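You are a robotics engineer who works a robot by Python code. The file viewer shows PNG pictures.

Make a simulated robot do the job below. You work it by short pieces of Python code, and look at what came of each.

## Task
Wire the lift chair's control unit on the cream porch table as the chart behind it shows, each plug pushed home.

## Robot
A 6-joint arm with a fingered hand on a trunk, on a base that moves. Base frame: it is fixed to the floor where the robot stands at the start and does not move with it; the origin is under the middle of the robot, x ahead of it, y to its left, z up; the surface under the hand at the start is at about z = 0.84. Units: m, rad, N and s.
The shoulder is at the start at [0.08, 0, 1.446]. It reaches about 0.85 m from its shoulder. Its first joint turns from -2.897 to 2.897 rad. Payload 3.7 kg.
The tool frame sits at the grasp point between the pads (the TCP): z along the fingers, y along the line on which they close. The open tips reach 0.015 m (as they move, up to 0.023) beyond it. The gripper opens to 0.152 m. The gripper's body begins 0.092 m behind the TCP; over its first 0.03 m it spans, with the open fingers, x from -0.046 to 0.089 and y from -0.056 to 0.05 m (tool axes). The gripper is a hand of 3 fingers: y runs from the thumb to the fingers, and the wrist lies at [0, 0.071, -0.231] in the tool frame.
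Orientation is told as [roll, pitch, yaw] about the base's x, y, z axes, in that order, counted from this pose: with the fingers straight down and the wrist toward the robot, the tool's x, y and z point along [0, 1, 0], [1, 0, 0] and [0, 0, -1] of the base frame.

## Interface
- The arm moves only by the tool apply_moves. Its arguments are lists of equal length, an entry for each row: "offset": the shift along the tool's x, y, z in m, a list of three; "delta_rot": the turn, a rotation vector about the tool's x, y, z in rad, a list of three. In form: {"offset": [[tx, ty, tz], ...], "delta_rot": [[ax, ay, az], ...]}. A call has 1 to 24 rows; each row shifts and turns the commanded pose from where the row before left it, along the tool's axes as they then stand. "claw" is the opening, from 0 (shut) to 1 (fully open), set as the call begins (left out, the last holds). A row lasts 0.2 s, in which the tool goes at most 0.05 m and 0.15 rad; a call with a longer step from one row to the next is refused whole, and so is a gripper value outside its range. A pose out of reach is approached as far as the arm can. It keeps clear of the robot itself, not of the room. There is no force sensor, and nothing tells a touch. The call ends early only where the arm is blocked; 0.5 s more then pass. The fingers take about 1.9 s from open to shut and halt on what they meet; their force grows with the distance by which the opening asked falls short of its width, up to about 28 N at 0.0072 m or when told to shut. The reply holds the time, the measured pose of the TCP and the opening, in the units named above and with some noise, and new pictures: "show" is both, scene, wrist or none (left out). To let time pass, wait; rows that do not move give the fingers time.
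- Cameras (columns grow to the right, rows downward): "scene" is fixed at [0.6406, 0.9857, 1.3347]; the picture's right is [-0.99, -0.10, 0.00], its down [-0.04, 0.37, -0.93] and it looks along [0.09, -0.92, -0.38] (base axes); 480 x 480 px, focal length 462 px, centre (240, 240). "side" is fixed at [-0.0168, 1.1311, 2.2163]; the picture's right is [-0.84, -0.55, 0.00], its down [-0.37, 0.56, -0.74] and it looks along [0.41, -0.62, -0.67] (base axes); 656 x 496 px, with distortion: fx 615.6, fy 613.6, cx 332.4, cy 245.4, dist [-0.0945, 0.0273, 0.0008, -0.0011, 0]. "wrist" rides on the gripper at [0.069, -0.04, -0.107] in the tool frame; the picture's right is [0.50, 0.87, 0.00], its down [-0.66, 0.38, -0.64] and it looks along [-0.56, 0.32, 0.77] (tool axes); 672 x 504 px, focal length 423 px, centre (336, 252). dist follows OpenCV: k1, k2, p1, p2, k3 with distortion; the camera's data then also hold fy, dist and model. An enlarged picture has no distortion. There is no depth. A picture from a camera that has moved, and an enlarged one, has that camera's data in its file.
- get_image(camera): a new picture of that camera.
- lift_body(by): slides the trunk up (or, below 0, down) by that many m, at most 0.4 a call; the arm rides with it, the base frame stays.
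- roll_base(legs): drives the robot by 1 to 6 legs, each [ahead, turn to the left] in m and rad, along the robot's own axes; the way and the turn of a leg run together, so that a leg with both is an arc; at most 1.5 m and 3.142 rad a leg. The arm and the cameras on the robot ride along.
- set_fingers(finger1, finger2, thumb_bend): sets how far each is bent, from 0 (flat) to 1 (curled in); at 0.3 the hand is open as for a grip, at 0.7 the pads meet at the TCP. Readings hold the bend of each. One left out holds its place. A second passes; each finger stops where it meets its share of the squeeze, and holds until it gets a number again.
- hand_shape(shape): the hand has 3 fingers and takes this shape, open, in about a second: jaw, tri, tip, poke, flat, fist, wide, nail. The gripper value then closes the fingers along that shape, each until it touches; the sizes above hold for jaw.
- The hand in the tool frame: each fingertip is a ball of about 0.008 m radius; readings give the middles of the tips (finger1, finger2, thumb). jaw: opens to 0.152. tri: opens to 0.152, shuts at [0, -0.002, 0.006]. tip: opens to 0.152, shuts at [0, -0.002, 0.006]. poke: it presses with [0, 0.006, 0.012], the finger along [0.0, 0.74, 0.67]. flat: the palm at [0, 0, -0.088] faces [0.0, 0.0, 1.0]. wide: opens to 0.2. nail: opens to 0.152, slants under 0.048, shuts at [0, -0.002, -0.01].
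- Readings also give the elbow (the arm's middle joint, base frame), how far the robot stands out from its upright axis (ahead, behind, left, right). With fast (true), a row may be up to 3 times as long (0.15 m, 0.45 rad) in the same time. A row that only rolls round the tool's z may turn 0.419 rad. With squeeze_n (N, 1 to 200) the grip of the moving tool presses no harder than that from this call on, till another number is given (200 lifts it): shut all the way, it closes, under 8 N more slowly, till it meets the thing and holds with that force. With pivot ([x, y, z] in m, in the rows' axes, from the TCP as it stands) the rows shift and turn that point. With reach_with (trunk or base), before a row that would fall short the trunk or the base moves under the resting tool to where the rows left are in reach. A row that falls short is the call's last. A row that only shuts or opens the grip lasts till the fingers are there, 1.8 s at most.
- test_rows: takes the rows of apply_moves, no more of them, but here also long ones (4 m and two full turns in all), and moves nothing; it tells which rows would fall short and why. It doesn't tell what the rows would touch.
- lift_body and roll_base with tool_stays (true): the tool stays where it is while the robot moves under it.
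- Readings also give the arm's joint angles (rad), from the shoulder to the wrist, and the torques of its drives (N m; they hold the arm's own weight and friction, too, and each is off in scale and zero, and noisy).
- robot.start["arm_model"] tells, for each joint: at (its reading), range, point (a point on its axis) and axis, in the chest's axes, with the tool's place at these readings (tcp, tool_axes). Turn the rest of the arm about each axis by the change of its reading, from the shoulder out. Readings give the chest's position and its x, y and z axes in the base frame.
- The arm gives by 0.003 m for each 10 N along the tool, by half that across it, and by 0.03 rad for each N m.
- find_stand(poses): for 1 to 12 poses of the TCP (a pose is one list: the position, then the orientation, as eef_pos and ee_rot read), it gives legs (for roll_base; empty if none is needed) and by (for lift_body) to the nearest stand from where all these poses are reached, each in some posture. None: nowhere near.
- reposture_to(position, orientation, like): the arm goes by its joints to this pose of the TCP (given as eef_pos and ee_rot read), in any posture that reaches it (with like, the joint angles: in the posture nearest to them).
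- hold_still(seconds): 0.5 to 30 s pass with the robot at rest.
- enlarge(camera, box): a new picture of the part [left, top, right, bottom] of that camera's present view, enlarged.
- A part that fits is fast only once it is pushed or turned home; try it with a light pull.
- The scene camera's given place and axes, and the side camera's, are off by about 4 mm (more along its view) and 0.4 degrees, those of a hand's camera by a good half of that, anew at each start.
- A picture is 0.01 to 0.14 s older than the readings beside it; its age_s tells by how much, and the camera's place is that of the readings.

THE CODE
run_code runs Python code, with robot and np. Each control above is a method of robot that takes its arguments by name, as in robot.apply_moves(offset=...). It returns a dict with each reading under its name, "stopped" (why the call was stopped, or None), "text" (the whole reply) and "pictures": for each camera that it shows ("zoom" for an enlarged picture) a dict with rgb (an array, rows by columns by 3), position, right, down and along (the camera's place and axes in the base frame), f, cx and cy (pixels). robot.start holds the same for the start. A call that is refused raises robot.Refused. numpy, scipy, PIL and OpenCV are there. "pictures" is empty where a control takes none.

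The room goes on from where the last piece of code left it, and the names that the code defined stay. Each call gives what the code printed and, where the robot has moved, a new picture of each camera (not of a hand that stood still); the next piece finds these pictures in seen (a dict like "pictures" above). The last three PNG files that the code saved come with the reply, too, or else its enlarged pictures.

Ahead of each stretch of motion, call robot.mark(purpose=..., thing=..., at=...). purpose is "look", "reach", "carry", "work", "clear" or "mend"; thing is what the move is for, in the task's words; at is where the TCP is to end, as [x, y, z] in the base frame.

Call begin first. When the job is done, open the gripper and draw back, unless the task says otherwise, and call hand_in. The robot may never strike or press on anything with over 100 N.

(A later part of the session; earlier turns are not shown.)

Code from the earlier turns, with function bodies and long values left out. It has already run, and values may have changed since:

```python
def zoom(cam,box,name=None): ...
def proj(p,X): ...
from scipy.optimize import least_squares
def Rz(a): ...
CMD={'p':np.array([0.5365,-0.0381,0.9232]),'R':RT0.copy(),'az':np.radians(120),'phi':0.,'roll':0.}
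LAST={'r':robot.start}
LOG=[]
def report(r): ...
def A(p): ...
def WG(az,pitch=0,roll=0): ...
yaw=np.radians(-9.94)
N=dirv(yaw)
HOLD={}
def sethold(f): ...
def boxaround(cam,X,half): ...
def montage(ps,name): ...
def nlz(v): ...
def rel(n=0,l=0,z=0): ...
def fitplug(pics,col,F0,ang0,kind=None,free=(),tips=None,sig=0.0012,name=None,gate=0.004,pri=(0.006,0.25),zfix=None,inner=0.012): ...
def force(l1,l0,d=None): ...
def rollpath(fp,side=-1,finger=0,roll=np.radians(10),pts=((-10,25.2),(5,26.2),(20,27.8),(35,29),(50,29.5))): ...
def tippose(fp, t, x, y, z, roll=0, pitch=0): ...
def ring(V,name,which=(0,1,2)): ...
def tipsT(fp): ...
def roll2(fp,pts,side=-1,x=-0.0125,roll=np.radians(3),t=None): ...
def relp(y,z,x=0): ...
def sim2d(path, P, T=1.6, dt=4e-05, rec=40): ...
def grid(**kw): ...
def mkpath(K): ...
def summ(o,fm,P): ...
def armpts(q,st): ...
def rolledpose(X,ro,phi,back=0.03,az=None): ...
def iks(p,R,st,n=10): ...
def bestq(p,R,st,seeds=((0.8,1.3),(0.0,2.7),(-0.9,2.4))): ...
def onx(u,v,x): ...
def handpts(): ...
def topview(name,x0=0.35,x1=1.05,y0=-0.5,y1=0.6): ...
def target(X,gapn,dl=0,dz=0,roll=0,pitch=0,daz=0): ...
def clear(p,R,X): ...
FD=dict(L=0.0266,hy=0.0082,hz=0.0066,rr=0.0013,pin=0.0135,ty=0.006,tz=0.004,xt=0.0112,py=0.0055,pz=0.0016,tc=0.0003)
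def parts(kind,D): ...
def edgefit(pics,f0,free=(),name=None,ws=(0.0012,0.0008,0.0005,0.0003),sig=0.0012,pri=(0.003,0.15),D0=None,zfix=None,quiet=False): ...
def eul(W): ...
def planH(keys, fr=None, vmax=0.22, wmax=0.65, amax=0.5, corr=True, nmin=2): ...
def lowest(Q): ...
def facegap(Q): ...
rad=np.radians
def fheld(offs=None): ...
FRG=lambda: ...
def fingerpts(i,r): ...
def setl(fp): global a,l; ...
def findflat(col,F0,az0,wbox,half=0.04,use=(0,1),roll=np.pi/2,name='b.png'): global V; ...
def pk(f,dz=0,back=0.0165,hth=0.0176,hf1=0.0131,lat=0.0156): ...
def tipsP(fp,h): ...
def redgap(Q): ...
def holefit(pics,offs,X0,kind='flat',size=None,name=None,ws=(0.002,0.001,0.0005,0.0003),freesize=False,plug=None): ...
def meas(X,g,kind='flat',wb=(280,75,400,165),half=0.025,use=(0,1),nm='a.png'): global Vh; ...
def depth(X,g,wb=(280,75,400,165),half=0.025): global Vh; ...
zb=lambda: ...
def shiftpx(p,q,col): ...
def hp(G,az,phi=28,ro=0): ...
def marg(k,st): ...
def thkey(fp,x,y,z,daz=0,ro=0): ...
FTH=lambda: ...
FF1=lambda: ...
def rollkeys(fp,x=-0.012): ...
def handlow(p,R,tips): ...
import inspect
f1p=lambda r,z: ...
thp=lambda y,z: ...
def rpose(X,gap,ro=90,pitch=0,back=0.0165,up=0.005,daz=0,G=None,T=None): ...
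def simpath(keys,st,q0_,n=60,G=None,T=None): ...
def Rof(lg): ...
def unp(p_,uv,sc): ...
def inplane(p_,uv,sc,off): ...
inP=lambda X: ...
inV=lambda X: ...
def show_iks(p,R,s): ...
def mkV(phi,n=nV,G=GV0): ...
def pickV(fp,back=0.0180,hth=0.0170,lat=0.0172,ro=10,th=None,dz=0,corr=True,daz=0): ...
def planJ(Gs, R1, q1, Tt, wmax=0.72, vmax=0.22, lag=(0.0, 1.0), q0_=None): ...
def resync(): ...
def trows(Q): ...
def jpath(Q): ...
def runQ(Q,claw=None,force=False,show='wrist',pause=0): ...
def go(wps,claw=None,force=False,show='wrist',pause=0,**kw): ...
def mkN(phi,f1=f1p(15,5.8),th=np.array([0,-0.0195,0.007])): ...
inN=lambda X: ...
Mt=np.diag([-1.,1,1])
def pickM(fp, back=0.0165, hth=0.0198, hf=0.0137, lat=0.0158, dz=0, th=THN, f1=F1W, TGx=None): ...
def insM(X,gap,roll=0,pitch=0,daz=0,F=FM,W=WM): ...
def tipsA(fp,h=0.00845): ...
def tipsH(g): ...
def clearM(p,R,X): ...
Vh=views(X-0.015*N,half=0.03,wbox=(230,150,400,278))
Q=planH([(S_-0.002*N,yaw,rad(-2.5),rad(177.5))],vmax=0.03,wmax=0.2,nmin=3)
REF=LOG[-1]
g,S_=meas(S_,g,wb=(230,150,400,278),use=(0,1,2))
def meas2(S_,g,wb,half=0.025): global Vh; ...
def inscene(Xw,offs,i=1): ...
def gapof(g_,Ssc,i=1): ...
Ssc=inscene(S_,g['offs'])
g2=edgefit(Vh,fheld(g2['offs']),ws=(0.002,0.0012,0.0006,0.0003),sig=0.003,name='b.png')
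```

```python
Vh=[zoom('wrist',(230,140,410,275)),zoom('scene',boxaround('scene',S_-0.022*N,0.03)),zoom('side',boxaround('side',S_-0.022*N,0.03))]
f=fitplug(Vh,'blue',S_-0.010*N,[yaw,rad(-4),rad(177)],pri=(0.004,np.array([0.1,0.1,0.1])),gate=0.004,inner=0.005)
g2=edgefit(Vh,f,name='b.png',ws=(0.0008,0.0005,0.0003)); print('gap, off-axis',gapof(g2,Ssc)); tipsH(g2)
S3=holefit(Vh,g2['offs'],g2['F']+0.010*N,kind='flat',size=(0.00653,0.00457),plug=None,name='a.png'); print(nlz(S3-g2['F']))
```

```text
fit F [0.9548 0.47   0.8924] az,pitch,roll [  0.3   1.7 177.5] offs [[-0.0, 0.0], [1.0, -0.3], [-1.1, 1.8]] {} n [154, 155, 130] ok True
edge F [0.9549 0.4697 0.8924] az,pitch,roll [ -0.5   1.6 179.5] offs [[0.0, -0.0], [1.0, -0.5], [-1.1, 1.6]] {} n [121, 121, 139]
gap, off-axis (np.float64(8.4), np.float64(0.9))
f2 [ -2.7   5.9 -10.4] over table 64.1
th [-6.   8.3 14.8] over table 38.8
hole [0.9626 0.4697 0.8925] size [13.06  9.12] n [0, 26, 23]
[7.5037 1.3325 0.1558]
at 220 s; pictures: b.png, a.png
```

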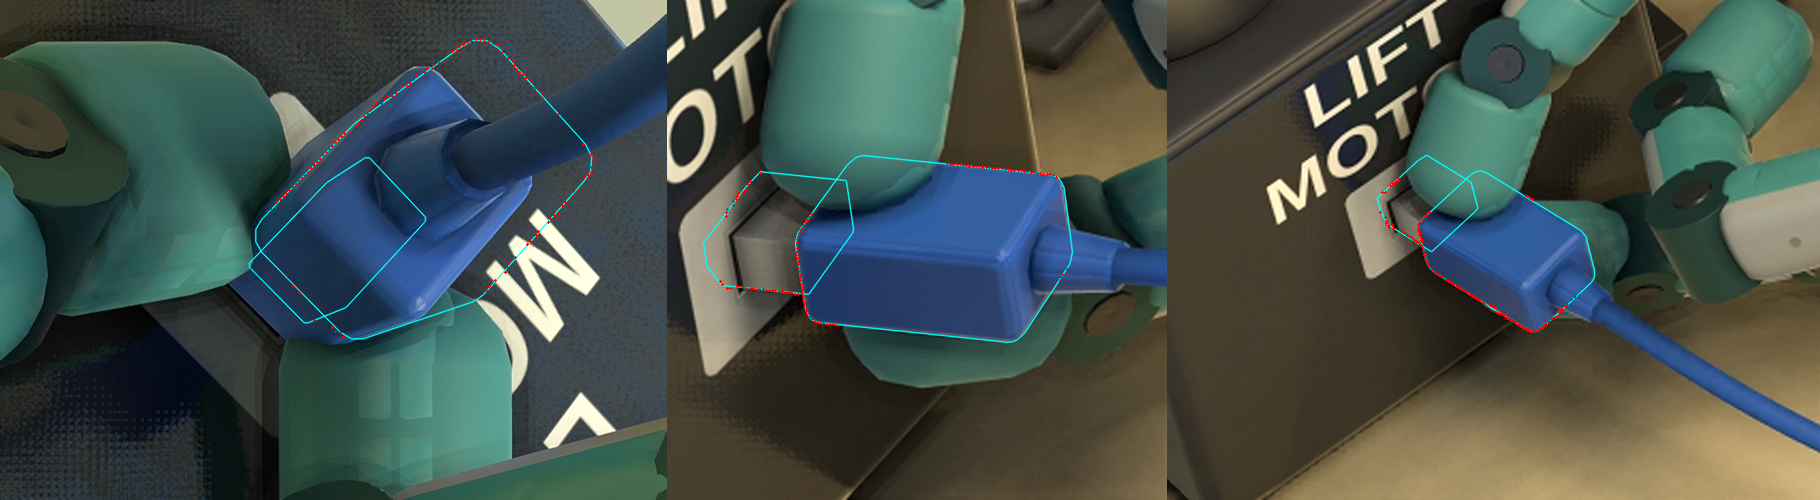

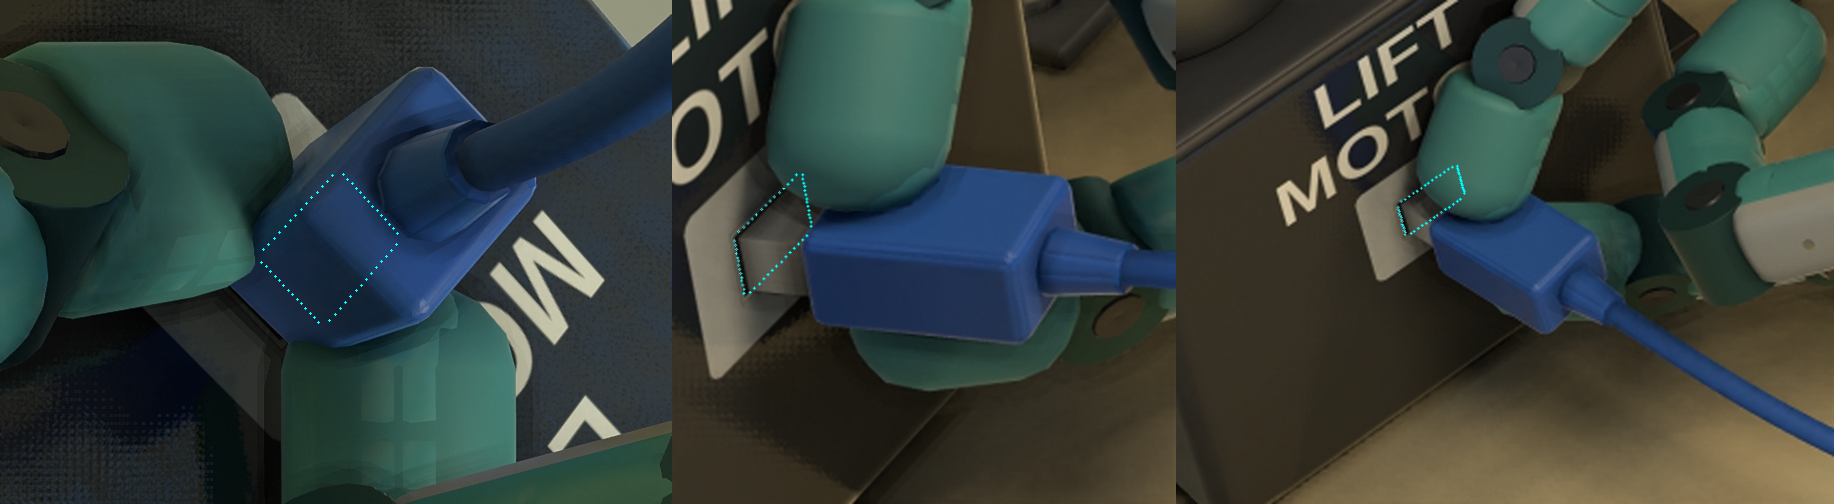

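```python
print(FD); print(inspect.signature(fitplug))
fw=fitplug(Vh[:1],'blue',LAST['p']+LAST['R']@(np.array([-0.0142,-0.0057,0.0205])-0.007*HOLD['W'][:,0]),[yaw,rad(-4),rad(177)],pri=(0.006,np.array([0.15,0.15,0.15])),gate=0.006,inner=0.005)
gw=edgefit(Vh[:1],fw,name='b.png',ws=(0.001,0.0006,0.0003)); tipsH(gw)
g2=edgefit(Vh,dict(gw,offs=np.array([[0,0,0],[0.001,0,0],[0,0.001,0]])),name='a.png',ws=(0.002,0.001,0.0005,0.0003),sig=0.004); print(gapof(g2,Ssc)); tipsH(g2)
```

```text
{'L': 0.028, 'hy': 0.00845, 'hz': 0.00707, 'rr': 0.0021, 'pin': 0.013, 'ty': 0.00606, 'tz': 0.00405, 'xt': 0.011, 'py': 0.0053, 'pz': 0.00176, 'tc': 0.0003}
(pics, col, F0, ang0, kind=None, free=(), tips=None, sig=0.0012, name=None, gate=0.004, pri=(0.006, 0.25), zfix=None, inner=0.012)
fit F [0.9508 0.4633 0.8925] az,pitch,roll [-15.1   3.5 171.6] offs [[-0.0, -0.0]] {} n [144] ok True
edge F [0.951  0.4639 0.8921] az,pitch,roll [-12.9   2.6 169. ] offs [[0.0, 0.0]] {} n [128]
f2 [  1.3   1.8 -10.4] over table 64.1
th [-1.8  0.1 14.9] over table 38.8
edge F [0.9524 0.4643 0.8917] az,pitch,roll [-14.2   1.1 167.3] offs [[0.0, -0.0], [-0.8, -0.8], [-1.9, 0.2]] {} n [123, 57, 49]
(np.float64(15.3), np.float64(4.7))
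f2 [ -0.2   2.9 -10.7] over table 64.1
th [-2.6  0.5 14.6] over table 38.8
at 220 s; pictures: b.png, a.png
```

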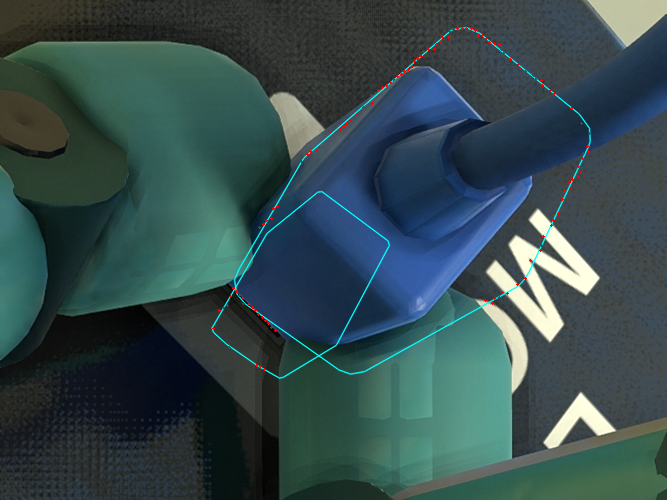

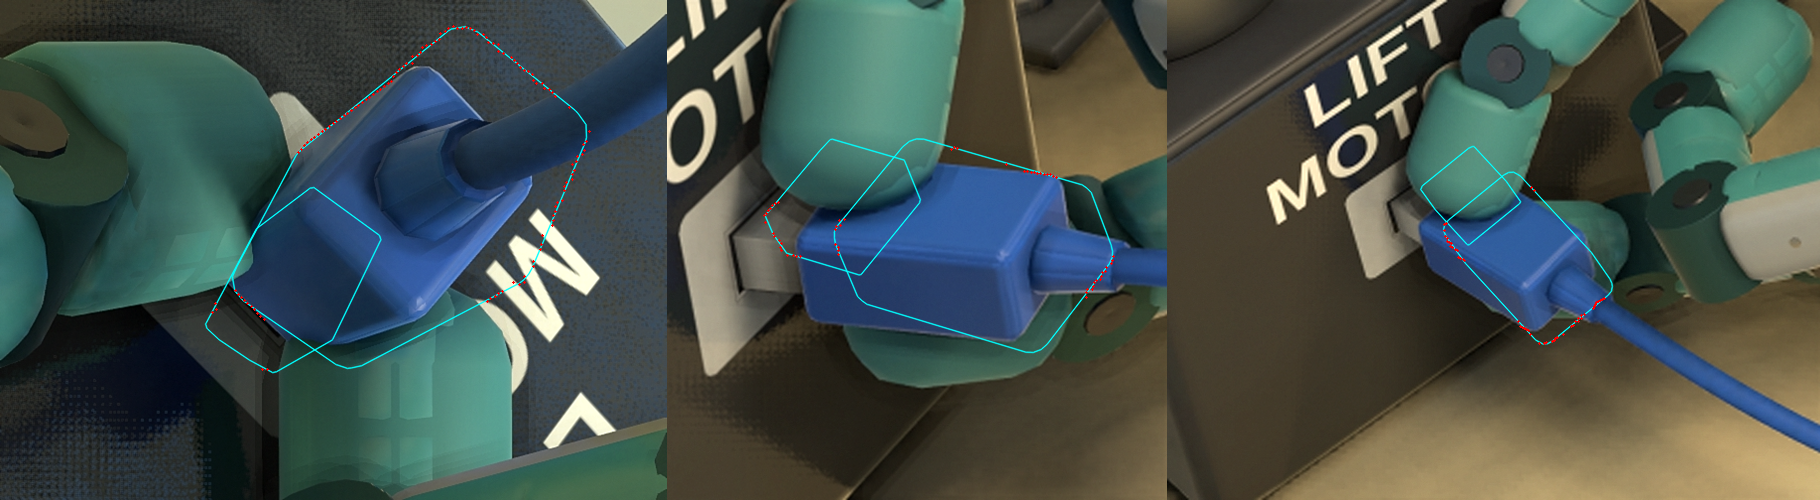

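```python
gs=edgefit(Vh[1:],dict(f,offs=f['offs'][1:]*0),ws=(0.002,0.001,0.0005,0.0003),sig=0.003)
pw_=A(Vh[0]); print(pw_['rgb'].shape)
UV=np.array([[422,67],[530,182],[422,314],[312,200]],float)*pw_['rgb'].shape[1]/667
hy,hz=0.00845-0.0007,0.00707-0.0007
def res(x,order):
    W=WG(*x[3:6]); C=np.array([[-0.0273,hy*s1,hz*s2] for s1,s2 in order]); P_=x[:3]+C@W.T
    out=[(np.array([proj(pw_,c) for c in P_])-UV).ravel()/3]
    for i in (0,1):
        p=A(Vh[1+i]); 
        for s in (0,-0.028):
            out.append((np.array(proj(p,x[:3]+x[6:9]+s*W[:,0]))-np.array(proj(p,gs['F']-gs['offs'][i][0]*p['right']-gs['offs'][i][1]*p['down']+s*gs['W'][:,0])))/1.5)
    out.append(x[6:9]/0.002); return np.concatenate(out)
base=[(1,1),(1,-1),(-1,-1),(-1,1)]; best=None
for k in range(4):
    for d in (1,-1):
        order=[base[(k+d*j)%4] for j in range(4)]; s=least_squares(res,np.r_[gs['F'],gs['ang'],0,0,0],args=(order,),x_scale=[1e-3]*3+[0.02]*3+[1e-3]*3)
        if abs(s.x[5]-np.pi)<0.4 and (best is None or s.cost<best.cost): best=s
print(best.cost,best.x[:3],np.degrees(best.x[3:6]),best.x[6:]*1000)
o=best.x[6:]; offs=np.array([[0,0,0]]+[[-o@A(Vh[i])['right']+gs['offs'][i-1][0],-o@A(Vh[i])['down']+gs['offs'][i-1][1],0] for i in (1,2)])
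g2=edgefit(Vh,dict(F=best.x[:3],ang=best.x[3:6],kind='flat',offs=offs),name='a.png',ws=(0.0008,0.0005,0.0003),sig=0.004); print(gapof(g2,Ssc)); tipsH(g2)
```

```text
edge F [0.9556 0.4704 0.8922] az,pitch,roll [ -1.1   0.7 179.9] offs [[0.0, -0.0], [-2.3, 1.8]] {} n [122, 142]
(504, 672, 3)
10.3777300899389 [0.9627 0.468  0.8912] [ -1.4312   0.4307 177.3127] [-4.2519 -2.744  -3.3303]
edge F [0.9605 0.4671 0.8911] az,pitch,roll [ -1.5   1.3 178.8] offs [[-0.0, 0.0], [-1.5, -2.9], [-5.3, 0.0]] {} n [123, 78, 56]
(np.float64(7.1), np.float64(0.7))
f2 [ -8.3   3.6 -11.8] over table 64.1
th [-11.4   5.8  13.5] over table 38.8
at 220 s; pictures: a.png
```

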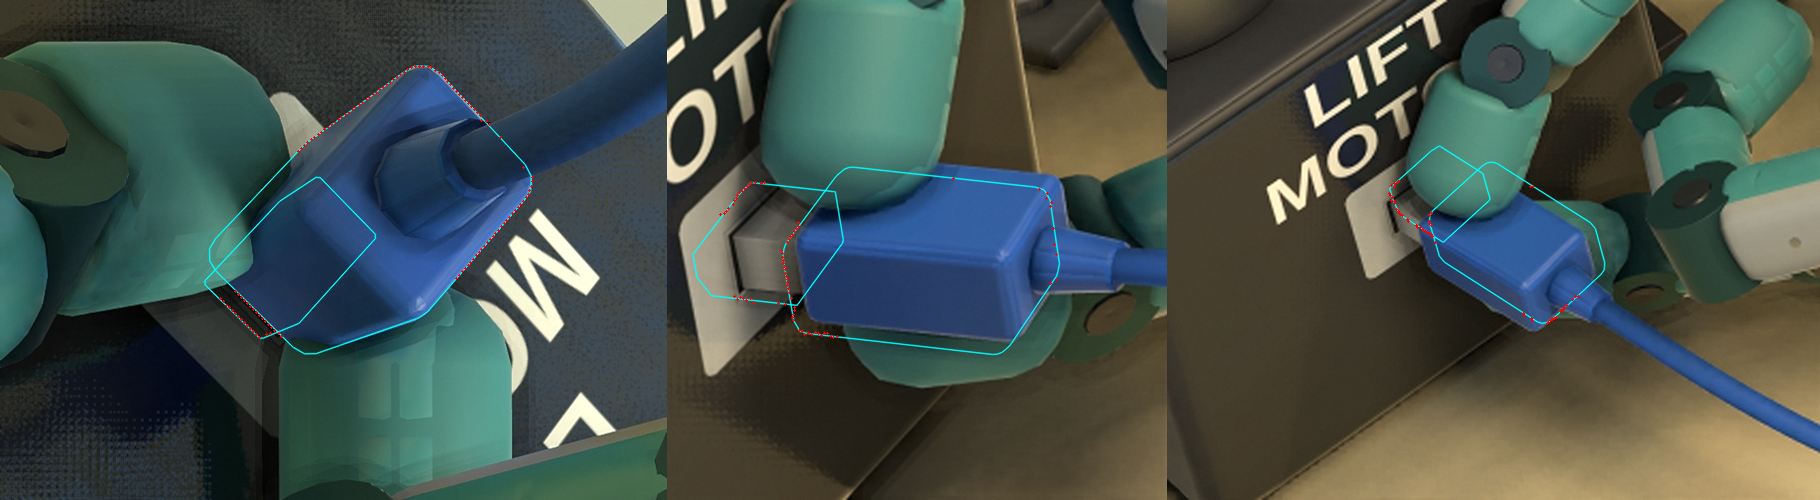

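```python
r=go([rel(0.5,2.6,-0.4),rel(3.2,3.0,-0.4)],vmax=0.015); force(LOG[-1],REF)
def fitout(Ssc,g0,col='blue',half=0.03,name='b.png',use=(0,1)):
    global Vo
    Vo=[zoom('scene',boxaround('scene',Ssc-0.022*N,half)),zoom('side',boxaround('side',Ssc-0.022*N,half))]; P_=[Vo[i] for i in use]
    f=fitplug(P_,col,g0['F'],g0['ang'],kind=g0['kind'],pri=(0.004,np.array([0.1,0.1,0.1])),gate=0.004,inner=0.005)
    g_=edgefit(P_,f,name=name,ws=(0.001,0.0005,0.0003)); p=A(P_[0]); u=np.array(proj(p,g_['F'])); ds=np.arange(-0.004,0.03,0.0001); e=[np.linalg.norm(np.array(proj(p,Ssc-d*N))-u) for d in ds]; j=int(np.argmin(e))
    print('gap %.1f off-axis %.1f'%(ds[j]*1000,e[j]/p['f']*((Ssc-p['position'])@p['along'])*1000)); return g_
gs=fitout(Ssc,gs)
```

```text
t 220.4 stop None eef [0.9433 0.4636 0.8987] cam-cmd [-4.4 -1.2 -2.4] mm rot [-0.02  0.2   0.07] deg eef-cmd [-4.4 -2.4 -1.7]
  bend [1.0, 0.71, 0.34] tips [[-0.019, -0.0113, -0.0476], [-0.0057, 0.0028, 0.0056], [-0.0003, -0.0198, 0.0077]] q [0.023, 0.588, 0.0, 0.803, -0.141, -0.764, -0.223] tau [1.67, 16.88, 0.82, 6.85, -0.31, 1.34, 0.38]
dtau [ 2.05  3.16  0.34 -0.12  0.66  0.04] per N along n [ 0.507  0.328  0.148 -0.07   0.067  0.08 ] F(n,l,z) [ 7.9  7.3 -3.9] n only 3.4
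fit F [0.9571 0.4687 0.89  ] az,pitch,roll [ -4.6   1.6 179.7] offs [[0.0, -0.0], [-1.1, 0.8]] {} n [149, 242] ok True
edge F [0.9561 0.4702 0.8913] az,pitch,roll [ -5.8   1.1 179.6] offs [[0.0, -0.0], [-1.8, 1.4]] {} n [122, 132]
gap 8.3 off-axis 0.2
at 220 s; pictures: scene, wrist, side, b.png
```

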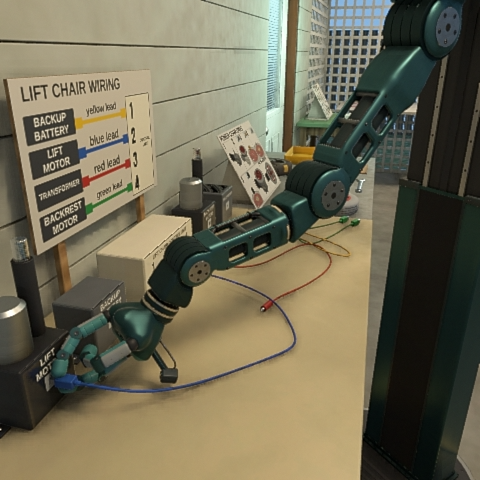

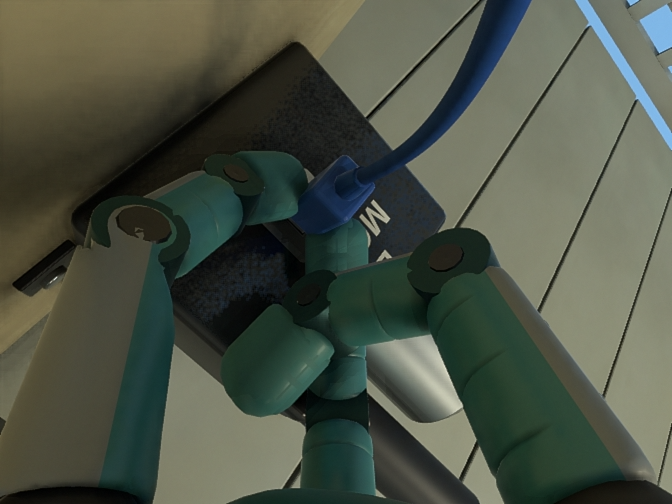

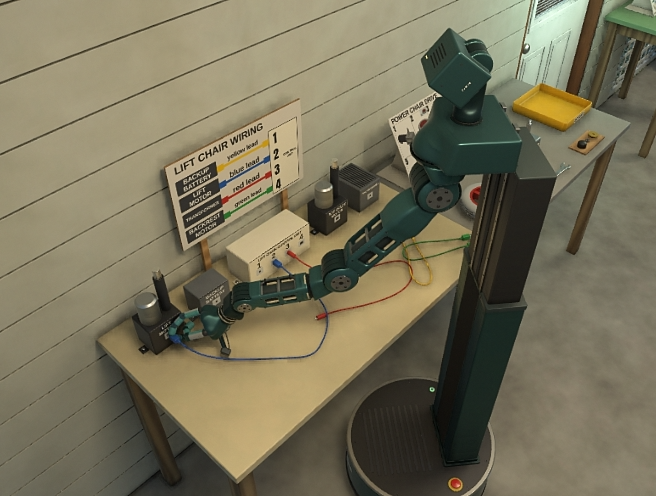

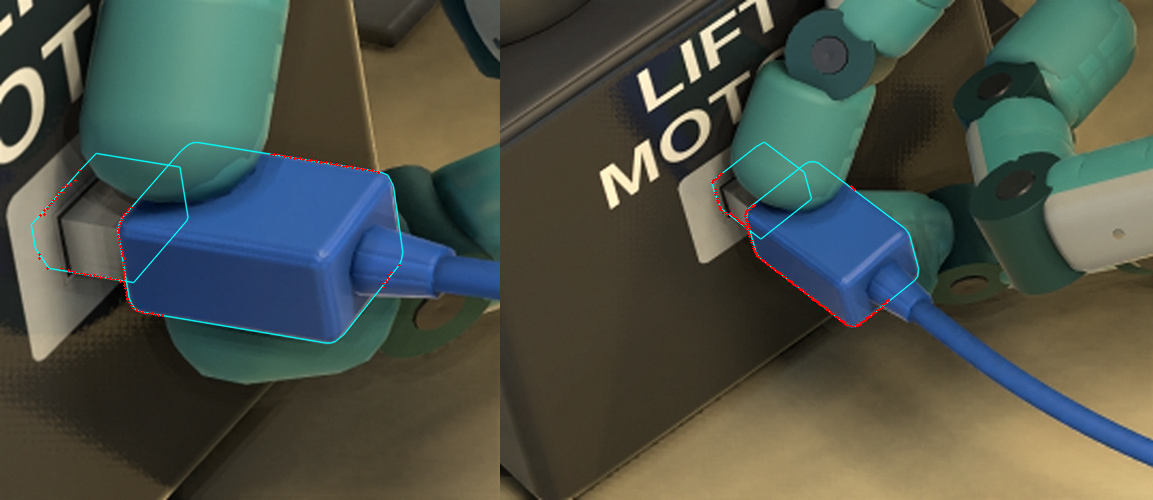

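```python
r=go([rel(-5.5,0.6,0)],vmax=0.02); force(LOG[-1],REF)
gs=fitout(Ssc,gs)
```

```text
t 221.2 stop None eef [0.9423 0.4639 0.899 ] cam-cmd [-0.2 -2.9 -2.4] mm rot [-0.02  0.19 -0.16] deg eef-cmd [-0.1 -3.6 -1.4]
  bend [1.0, 0.7, 0.34] tips [[-0.019, -0.0113, -0.0476], [-0.007, 0.0042, 0.0065], [-0.0003, -0.0198, 0.0077]] q [0.016, 0.578, 0.0, 0.826, -0.147, -0.777, -0.215] tau [-3.74, 14.83, 1.19, 6.75, -0.03, 1.2, 0.03]
dtau [-3.36  1.11  0.24  0.16  0.52 -0.31] per N along n [ 0.508  0.324  0.145 -0.073  0.065  0.08 ] F(n,l,z) [ 1.7  8.1 -3. ] n only -2.4
fit F [0.9572 0.469  0.89  ] az,pitch,roll [ -8.3  -0.4 178.6] offs [[0.0, -0.0], [-1.0, 0.8]] {} n [147, 228] ok True
edge F [0.9585 0.4667 0.8881] az,pitch,roll [ -9.2  -0.9 176.6] offs [[0.0, -0.0], [0.0, -0.1]] {} n [127, 118]
gap 8.1 off-axis 0.0
at 221 s; pictures: scene, wrist, side, b.png
```

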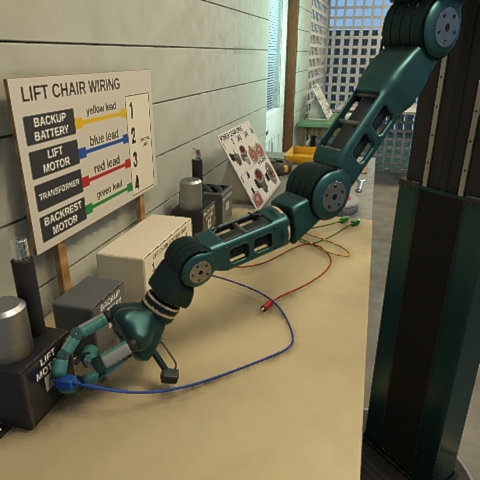

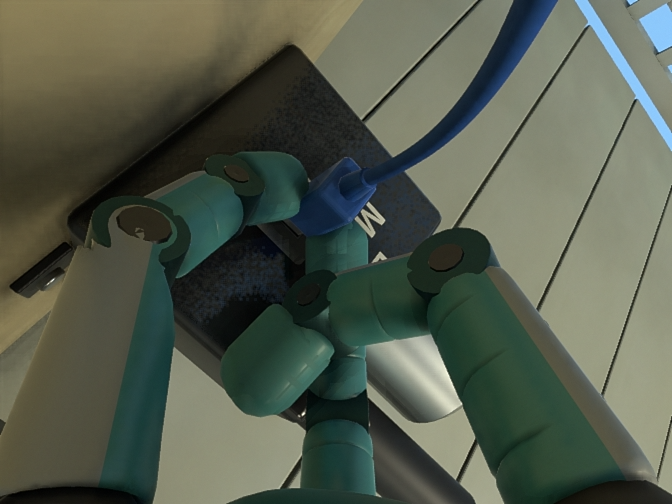

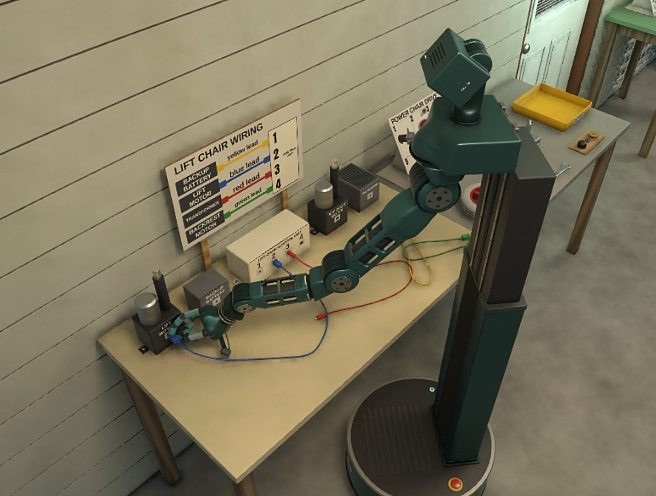

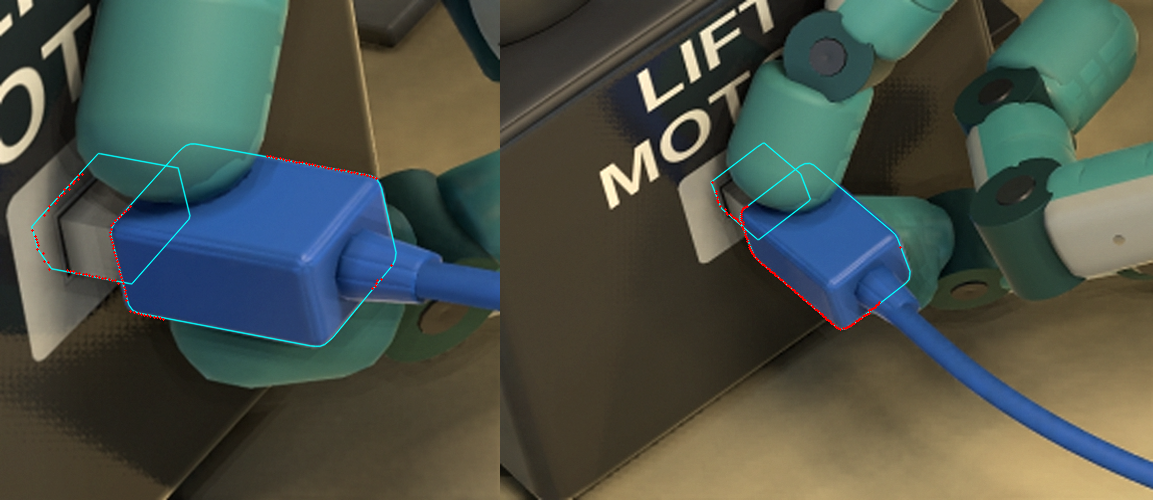

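```python
r=go([rel(-2.8,0,0)],vmax=0.02); force(LOG[-1],REF)
gs=fitout(Ssc,gs)
```

```text
t 221.9 stop None eef [0.9404 0.4662 0.8993] cam-cmd [-0.  -2.3 -2.4] mm rot [ 0.05  0.06 -0.09] deg eef-cmd [ 0.8 -1.8 -1.1]
  bend [1.0, 0.69, 0.34] tips [[-0.019, -0.0113, -0.0476], [-0.0076, 0.0046, 0.0072], [-0.0003, -0.0198, 0.0077]] q [0.01, 0.571, 0.0, 0.841, -0.152, -0.784, -0.206] tau [-4.04, 14.38, 1.25, 6.29, 0.1, 0.91, -0.16]
dtau [-3.66  0.66 -0.22  0.29  0.23 -0.5 ] per N along n [ 0.509  0.321  0.142 -0.075  0.064  0.08 ] F(n,l,z) [-0.6  7.1 -2.9] n only -4.5
fit F [0.9573 0.4682 0.8896] az,pitch,roll [-11.4  -4.7 179.9] offs [[0.0, -0.0], [-0.4, 0.2]] {} n [144, 227] ok True
edge F [0.956  0.4706 0.8917] az,pitch,roll [-11.8  -4.2 178.5] offs [[0.0, -0.0], [-1.2, 1.1]] {} n [145, 132]
gap 8.2 off-axis 0.3
at 222 s; pictures: scene, wrist, side, b.png
```

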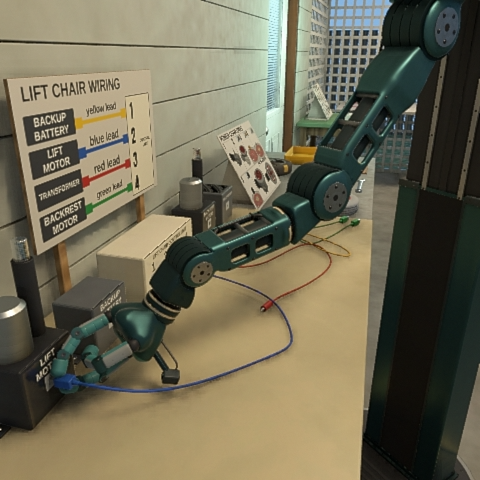

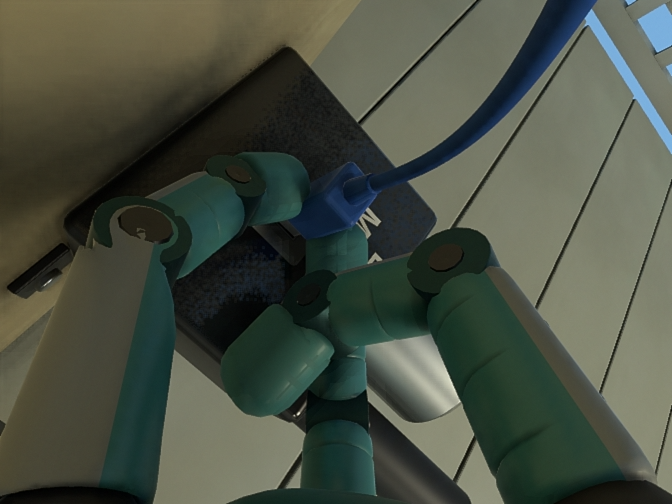

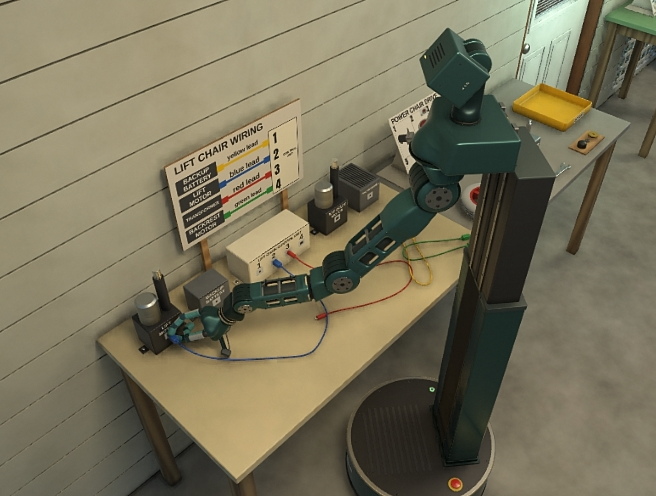

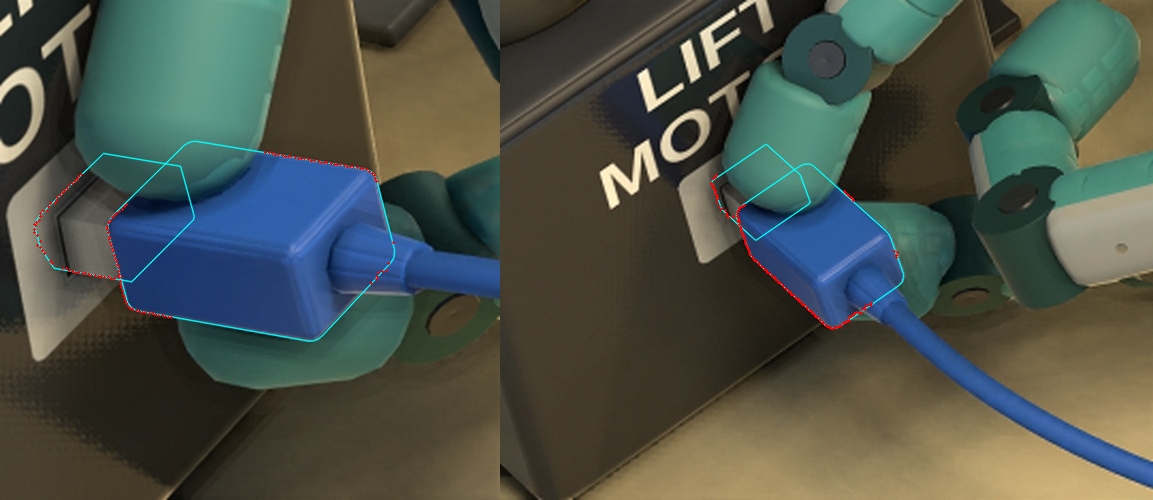

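```python
robot.mark(purpose='work',thing='blue plug: shift the grip behind its body to push it home',at=(CMD['p']-0.021*N).tolist())
r=robot.set_fingers(finger2=0.665); report(r)
r=go([rel(-1,0,-1.8),rel(-14,1.0,-1.8),rel(-20.5,1.8,1.0)],vmax=0.04)
gs=fitout(Ssc,gs); Vh=[zoom('wrist',(230,140,410,275))]+Vo; montage(Vh,'a.png')
```

```text
t 223.3 stop None eef [0.9389 0.4662 0.8988] eef-cmd [-0.7 -1.8 -1.6]
  bend [1.0, 0.67, 0.34] tips [[-0.019, -0.0113, -0.0476], [-0.0105, 0.007, 0.0073], [0.0005, -0.02, 0.0075]] q [0.01, 0.569, 0.0, 0.845, -0.147, -0.785, -0.211] tau [-0.31, 15.18, 1.48, 5.82, -0.12, 0.95, 0.22]
t 224.5 stop None eef [0.9185 0.4705 0.8996] cam-cmd [-1.9 -2.1 -2.3] mm rot [-0.01  0.16  0.09] deg eef-cmd [-1.2 -2.8 -1.8]
  bend [1.0, 0.66, 0.34] tips [[-0.019, -0.0113, -0.0476], [-0.0134, 0.0079, 0.0067], [0.0005, -0.02, 0.0075]] q [-0.026, 0.508, 0.0, 0.96, -0.169, -0.845, -0.173] tau [-1.0, 13.89, 1.41, 6.23, -0.22, 0.85, 0.23]
fit F [0.9552 0.4684 0.8918] az,pitch,roll [ -0.8  -4.5 181.1] offs [[0.0, -0.0], [-1.2, 1.1]] {} n [160, 246] ok True
edge F [0.956  0.4674 0.8909] az,pitch,roll [ -1.8  -4.8 180.9] offs [[0.0, -0.0], [-1.0, 0.6]] {} n [212, 173]
gap 9.6 off-axis 2.0
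at 225 s; pictures: scene, wrist, side, b.png, a.png
```

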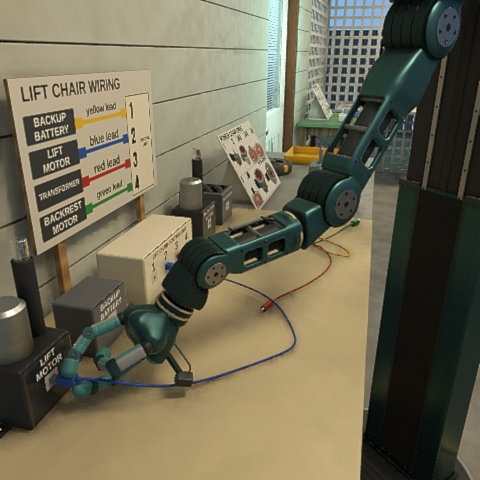

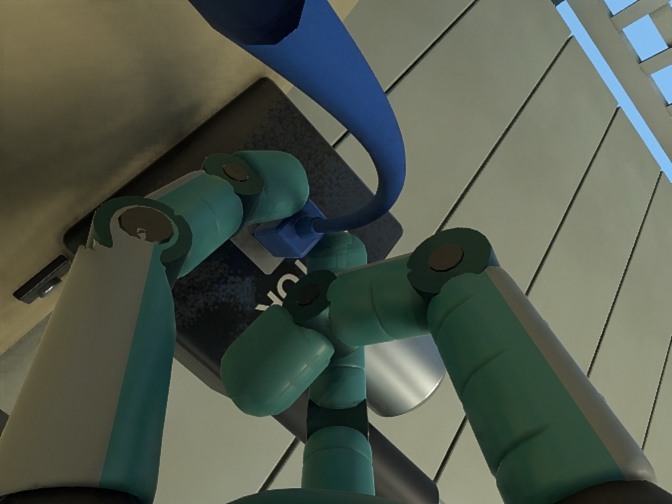

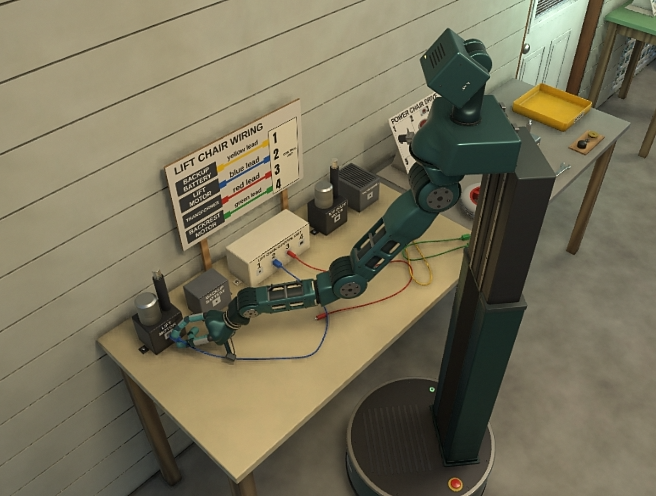

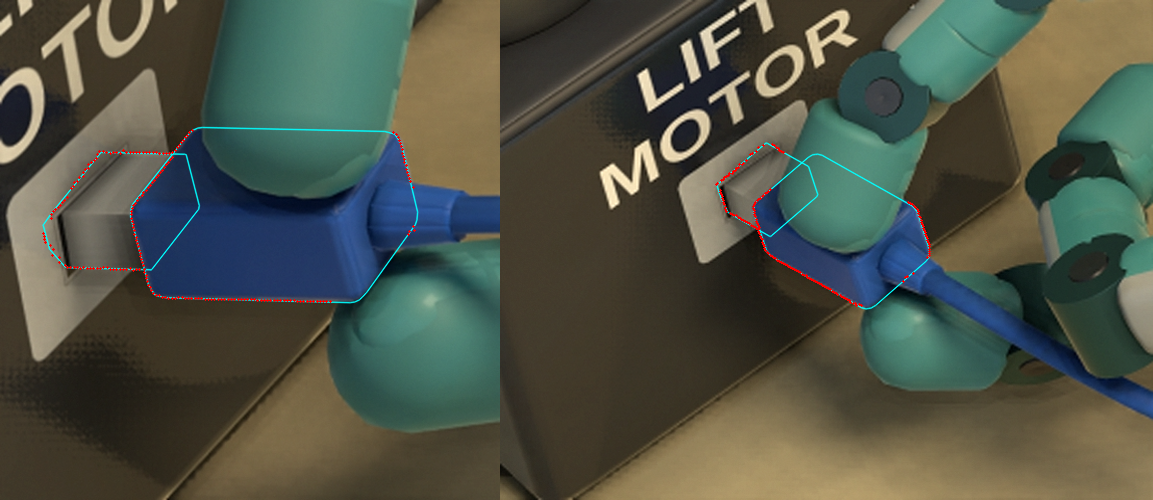

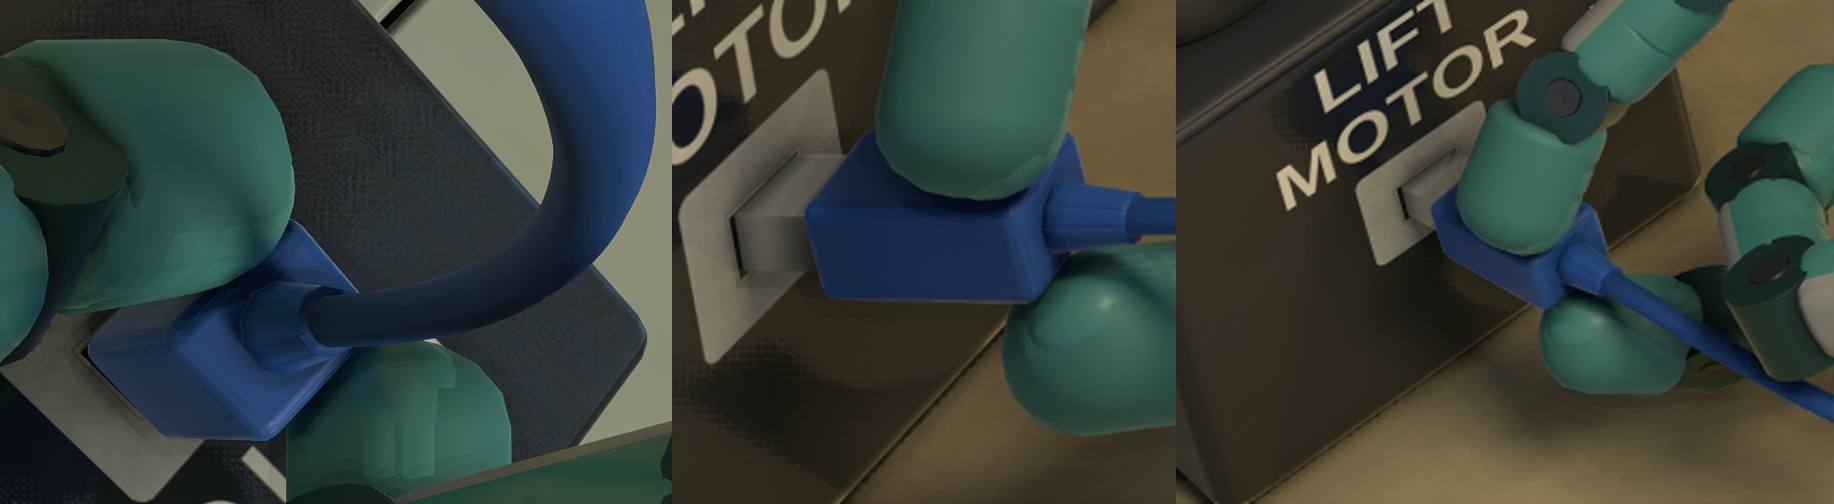

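```python
Sw=np.array([0.9665,0.4667,0.8908]); pm=(LAST['p']+np.array(LAST['r']['eef_pos']))/2
for nm,t in (('th',LAST['r']['fingertips'][2]),('f2 now',LAST['r']['fingertips'][1]),('f2 closed',Mt@f1p(6,5))): print(nm,nlz(pm+LAST['R']@np.array(t)-Sw).round(1))
for s in (0,0.028,0.037): print('plug axis',s,nlz(gs['F']-s*gs['W'][:,0]-Ssc).round(1))
print('pivot model',nlz(-0.0096*gs['W'][:,0]).round(1),nlz(-(0.0096+0.037)*gs['W'][:,0]).round(1))
gw=edgefit(Vh[:1],dict(F=Sw-0.0096*gs['W'][:,0],ang=gs['ang'],kind='flat',offs=np.zeros((1,3))),name='b.png',ws=(0.003,0.0015,0.0008,0.0004),pri=(0.003,0.03)); tipsH(gw)
```

```text
th [-43.   -5.5 -12.1]
f2 now [-34.1  -2.6  17.6]
f2 closed [-41.5  -1.7  11.4]
plug axis 0 [-9.7 -0.9  1.7]
plug axis 0.028 [-37.3  -4.9   4.1]
plug axis 0.037 [-46.2  -6.2   4.8]
pivot model [-9.5 -1.4  0.8] [-46.   -6.6   3.9]
edge F [0.9547 0.4658 0.8915] az,pitch,roll [ -0.8  -4.2 180.6] offs [[0.0, -0.0]] {} n [139]
f2 [-23.9  -4.4 -14.9] over table 69.5
th [-30.9  -2.7  15.4] over table 39.7
at 225 s; pictures: b.png
```

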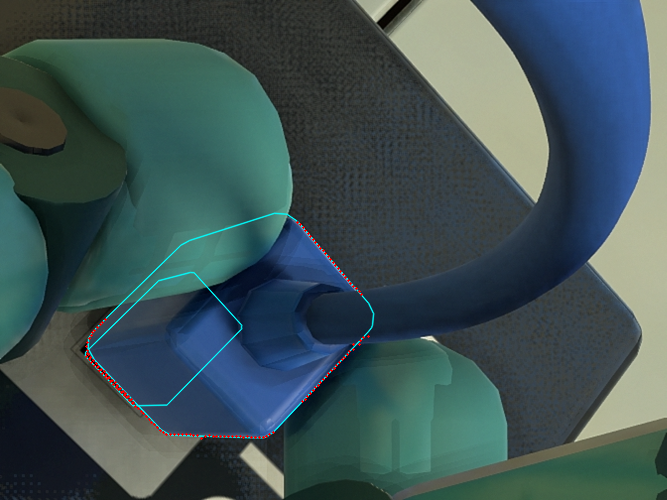

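```python
r=robot.set_fingers(finger2=0.635); report(r)
r=go([rel(-5.5,-2.6,0)],vmax=0.03)
gs=fitout(Ssc,gs); Vh=[zoom('wrist',(230,150,410,285))]+Vo; montage(Vh,'a.png')
def rel2(Sw,gs,Ssc,fing=1,closed=None):
    pm=(LAST['p']+np.array(LAST['r']['eef_pos']))/2
    for nm,t in (('th',LAST['r']['fingertips'][2]),('finger now',LAST['r']['fingertips'][fing]),('finger closed',(Mt if fing==1 else np.eye(3))@f1p(6,5))): print(nm,nlz(pm+LAST['R']@np.array(t)-Sw).round(1))
    for s in (0,0.028,0.037): print('plug axis',s,nlz(gs['F']-s*gs['W'][:,0]-Ssc).round(1))
rel2(Sw,gs,Ssc)
gw=edgefit(Vh[:1],dict(F=Sw-0.0105*gs['W'][:,0],ang=gs['ang'],kind='flat',offs=np.zeros((1,3))),name='b.png',ws=(0.003,0.0015,0.0008,0.0004),pri=(0.003,0.03)); tipsH(gw)
```

```text
t 225.4 stop None eef [0.9193 0.4704 0.9001] eef-cmd [-0.4 -2.9 -1.3]
  bend [1.0, 0.63, 0.34] tips [[-0.019, -0.0113, -0.0476], [-0.0191, 0.0114, 0.0061], [0.0005, -0.02, 0.0075]] q [-0.023, 0.51, 0.0, 0.956, -0.166, -0.843, -0.178] tau [0.17, 14.43, 1.19, 6.04, -0.22, 0.78, 0.21]
t 226.7 stop None eef [0.913  0.4695 0.8996] cam-cmd [-0.4 -2.7 -2.2] mm rot [0.01 0.21 0.07] deg eef-cmd [-0.9 -2.2 -1.8]
  bend [1.0, 0.63, 0.34] tips [[-0.019, -0.0113, -0.0476], [-0.0191, 0.0114, 0.0061], [0.0003, -0.0195, 0.0081]] q [-0.03, 0.489, 0.0, 0.995, -0.169, -0.86, -0.173] tau [0.04, 13.77, 1.37, 5.6, -0.2, 0.77, 0.14]
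fit F [0.9556 0.466  0.8896] az,pitch,roll [  3.5  -1.1 179.4] offs [[0.0, -0.0], [-0.4, 0.5]] {} n [145, 142] ok True
edge F [0.9551 0.4671 0.8905] az,pitch,roll [  3.4  -0.6 179.3] offs [[0.0, -0.0], [-1.1, 0.7]] {} n [253, 190]
gap 10.8 off-axis 2.0
th [-47.2  -7.3 -11.7]
finger now [-34.6  -7.   22.6]
finger closed [-46.1  -4.1  11.4]
plug axis 0 [-10.5  -1.4   1.3]
plug axis 0.028 [-37.7  -7.9   1.5]
plug axis 0.037 [-46.5 -10.    1.6]
edge F [0.9555 0.4647 0.8905] az,pitch,roll [  3.1  -0.7 179.4] offs [[0.0, -0.0]] {} n [109]
f2 [-24.2  -2.  -22.4] over table 74.5
th [-36.2  -4.8  12. ] over table 40.2
at 227 s; pictures: scene, wrist, side, a.png, b.png
```

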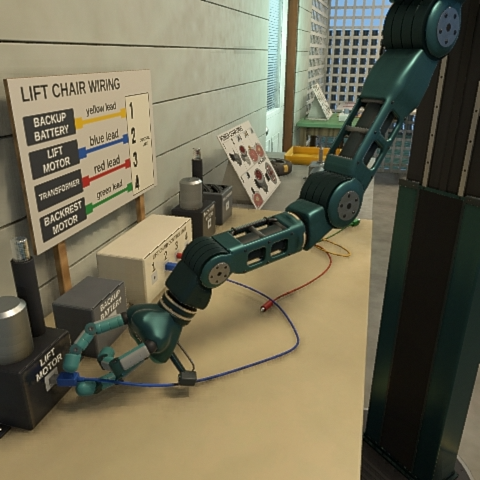

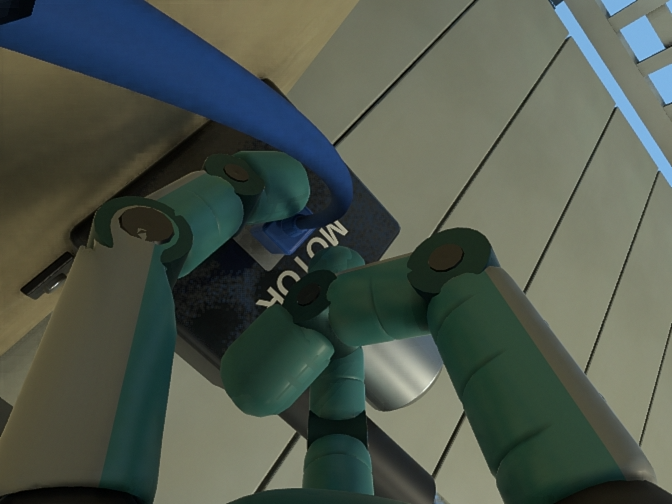

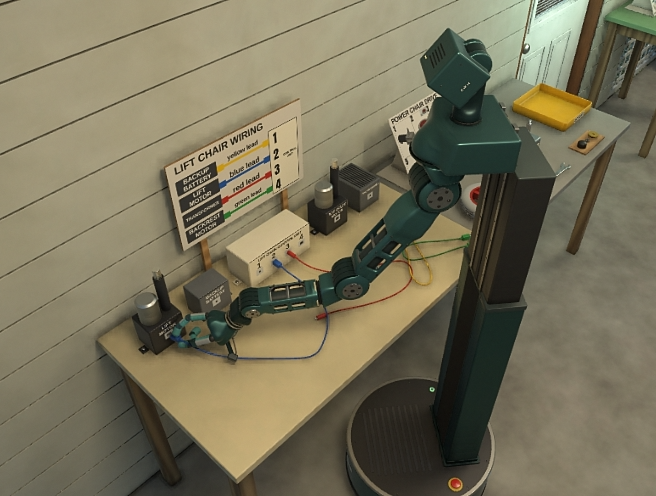

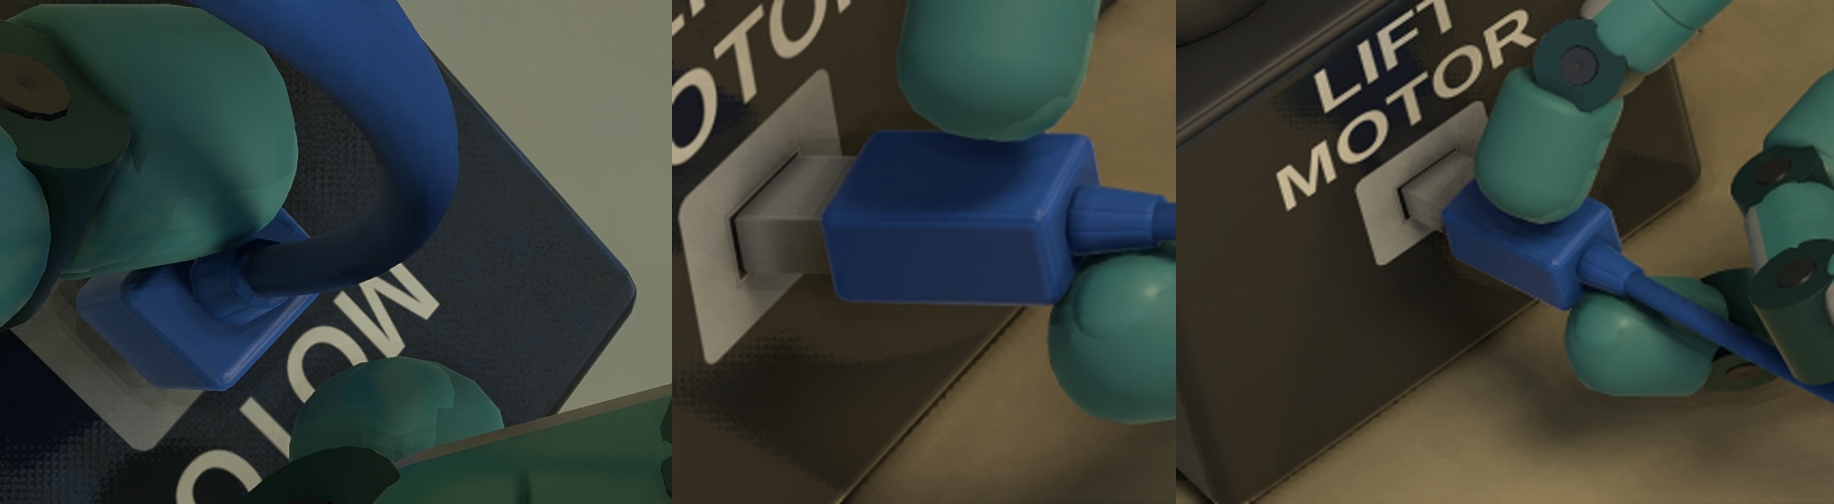

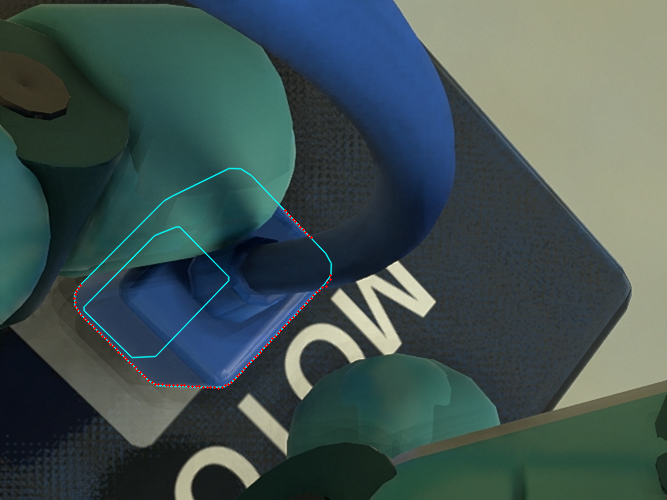

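```python
robot.mark(purpose='mend',thing='blue plug: take its body again to straighten it in the socket',at=(CMD['p']+0.012*N).tolist())
r=go([rel(5,-0.4,-1.2),rel(12.5,-1.0,-1.8)],vmax=0.03)
gs=fitout(Ssc,gs); Vh=[zoom('wrist',(230,150,410,285))]+Vo; montage(Vh,'a.png'); rel2(Sw,gs,Ssc)
```

```text
t 227.8 stop None eef [0.9252 0.4667 0.8989] cam-cmd [-2.5 -1.7 -1.7] mm rot [-0.05  0.27  0.19] deg eef-cmd [-0.8 -1.9 -0.7]
  bend [1.0, 0.63, 0.34] tips [[-0.019, -0.0113, -0.0476], [-0.0191, 0.0114, 0.0061], [-0.0005, -0.0191, 0.0079]] q [-0.009, 0.518, 0.0, 0.937, -0.155, -0.831, -0.195] tau [0.52, 14.55, 1.29, 7.12, -0.17, 0.96, 0.23]
fit F [0.957  0.4667 0.8909] az,pitch,roll [  6.   -2.3 180.9] offs [[0.0, -0.0], [-0.8, 0.8]] {} n [172, 132] ok True
edge F [0.9561 0.4686 0.8923] az,pitch,roll [  5.8  -2.3 180.5] offs [[0.0, -0.0], [-1.7, 1.3]] {} n [218, 166]
gap 8.5 off-axis 2.2
th [-35.3  -8.2 -12.1]
finger now [-23.2  -7.4  21.6]
finger closed [-34.7  -4.6  10.4]
plug axis 0 [-9.7  0.2  3.1]
plug axis 0.028 [-36.7  -7.4   4.2]
plug axis 0.037 [-45.3  -9.8   4.6]
at 228 s; pictures: scene, wrist, side, b.png, a.png
```

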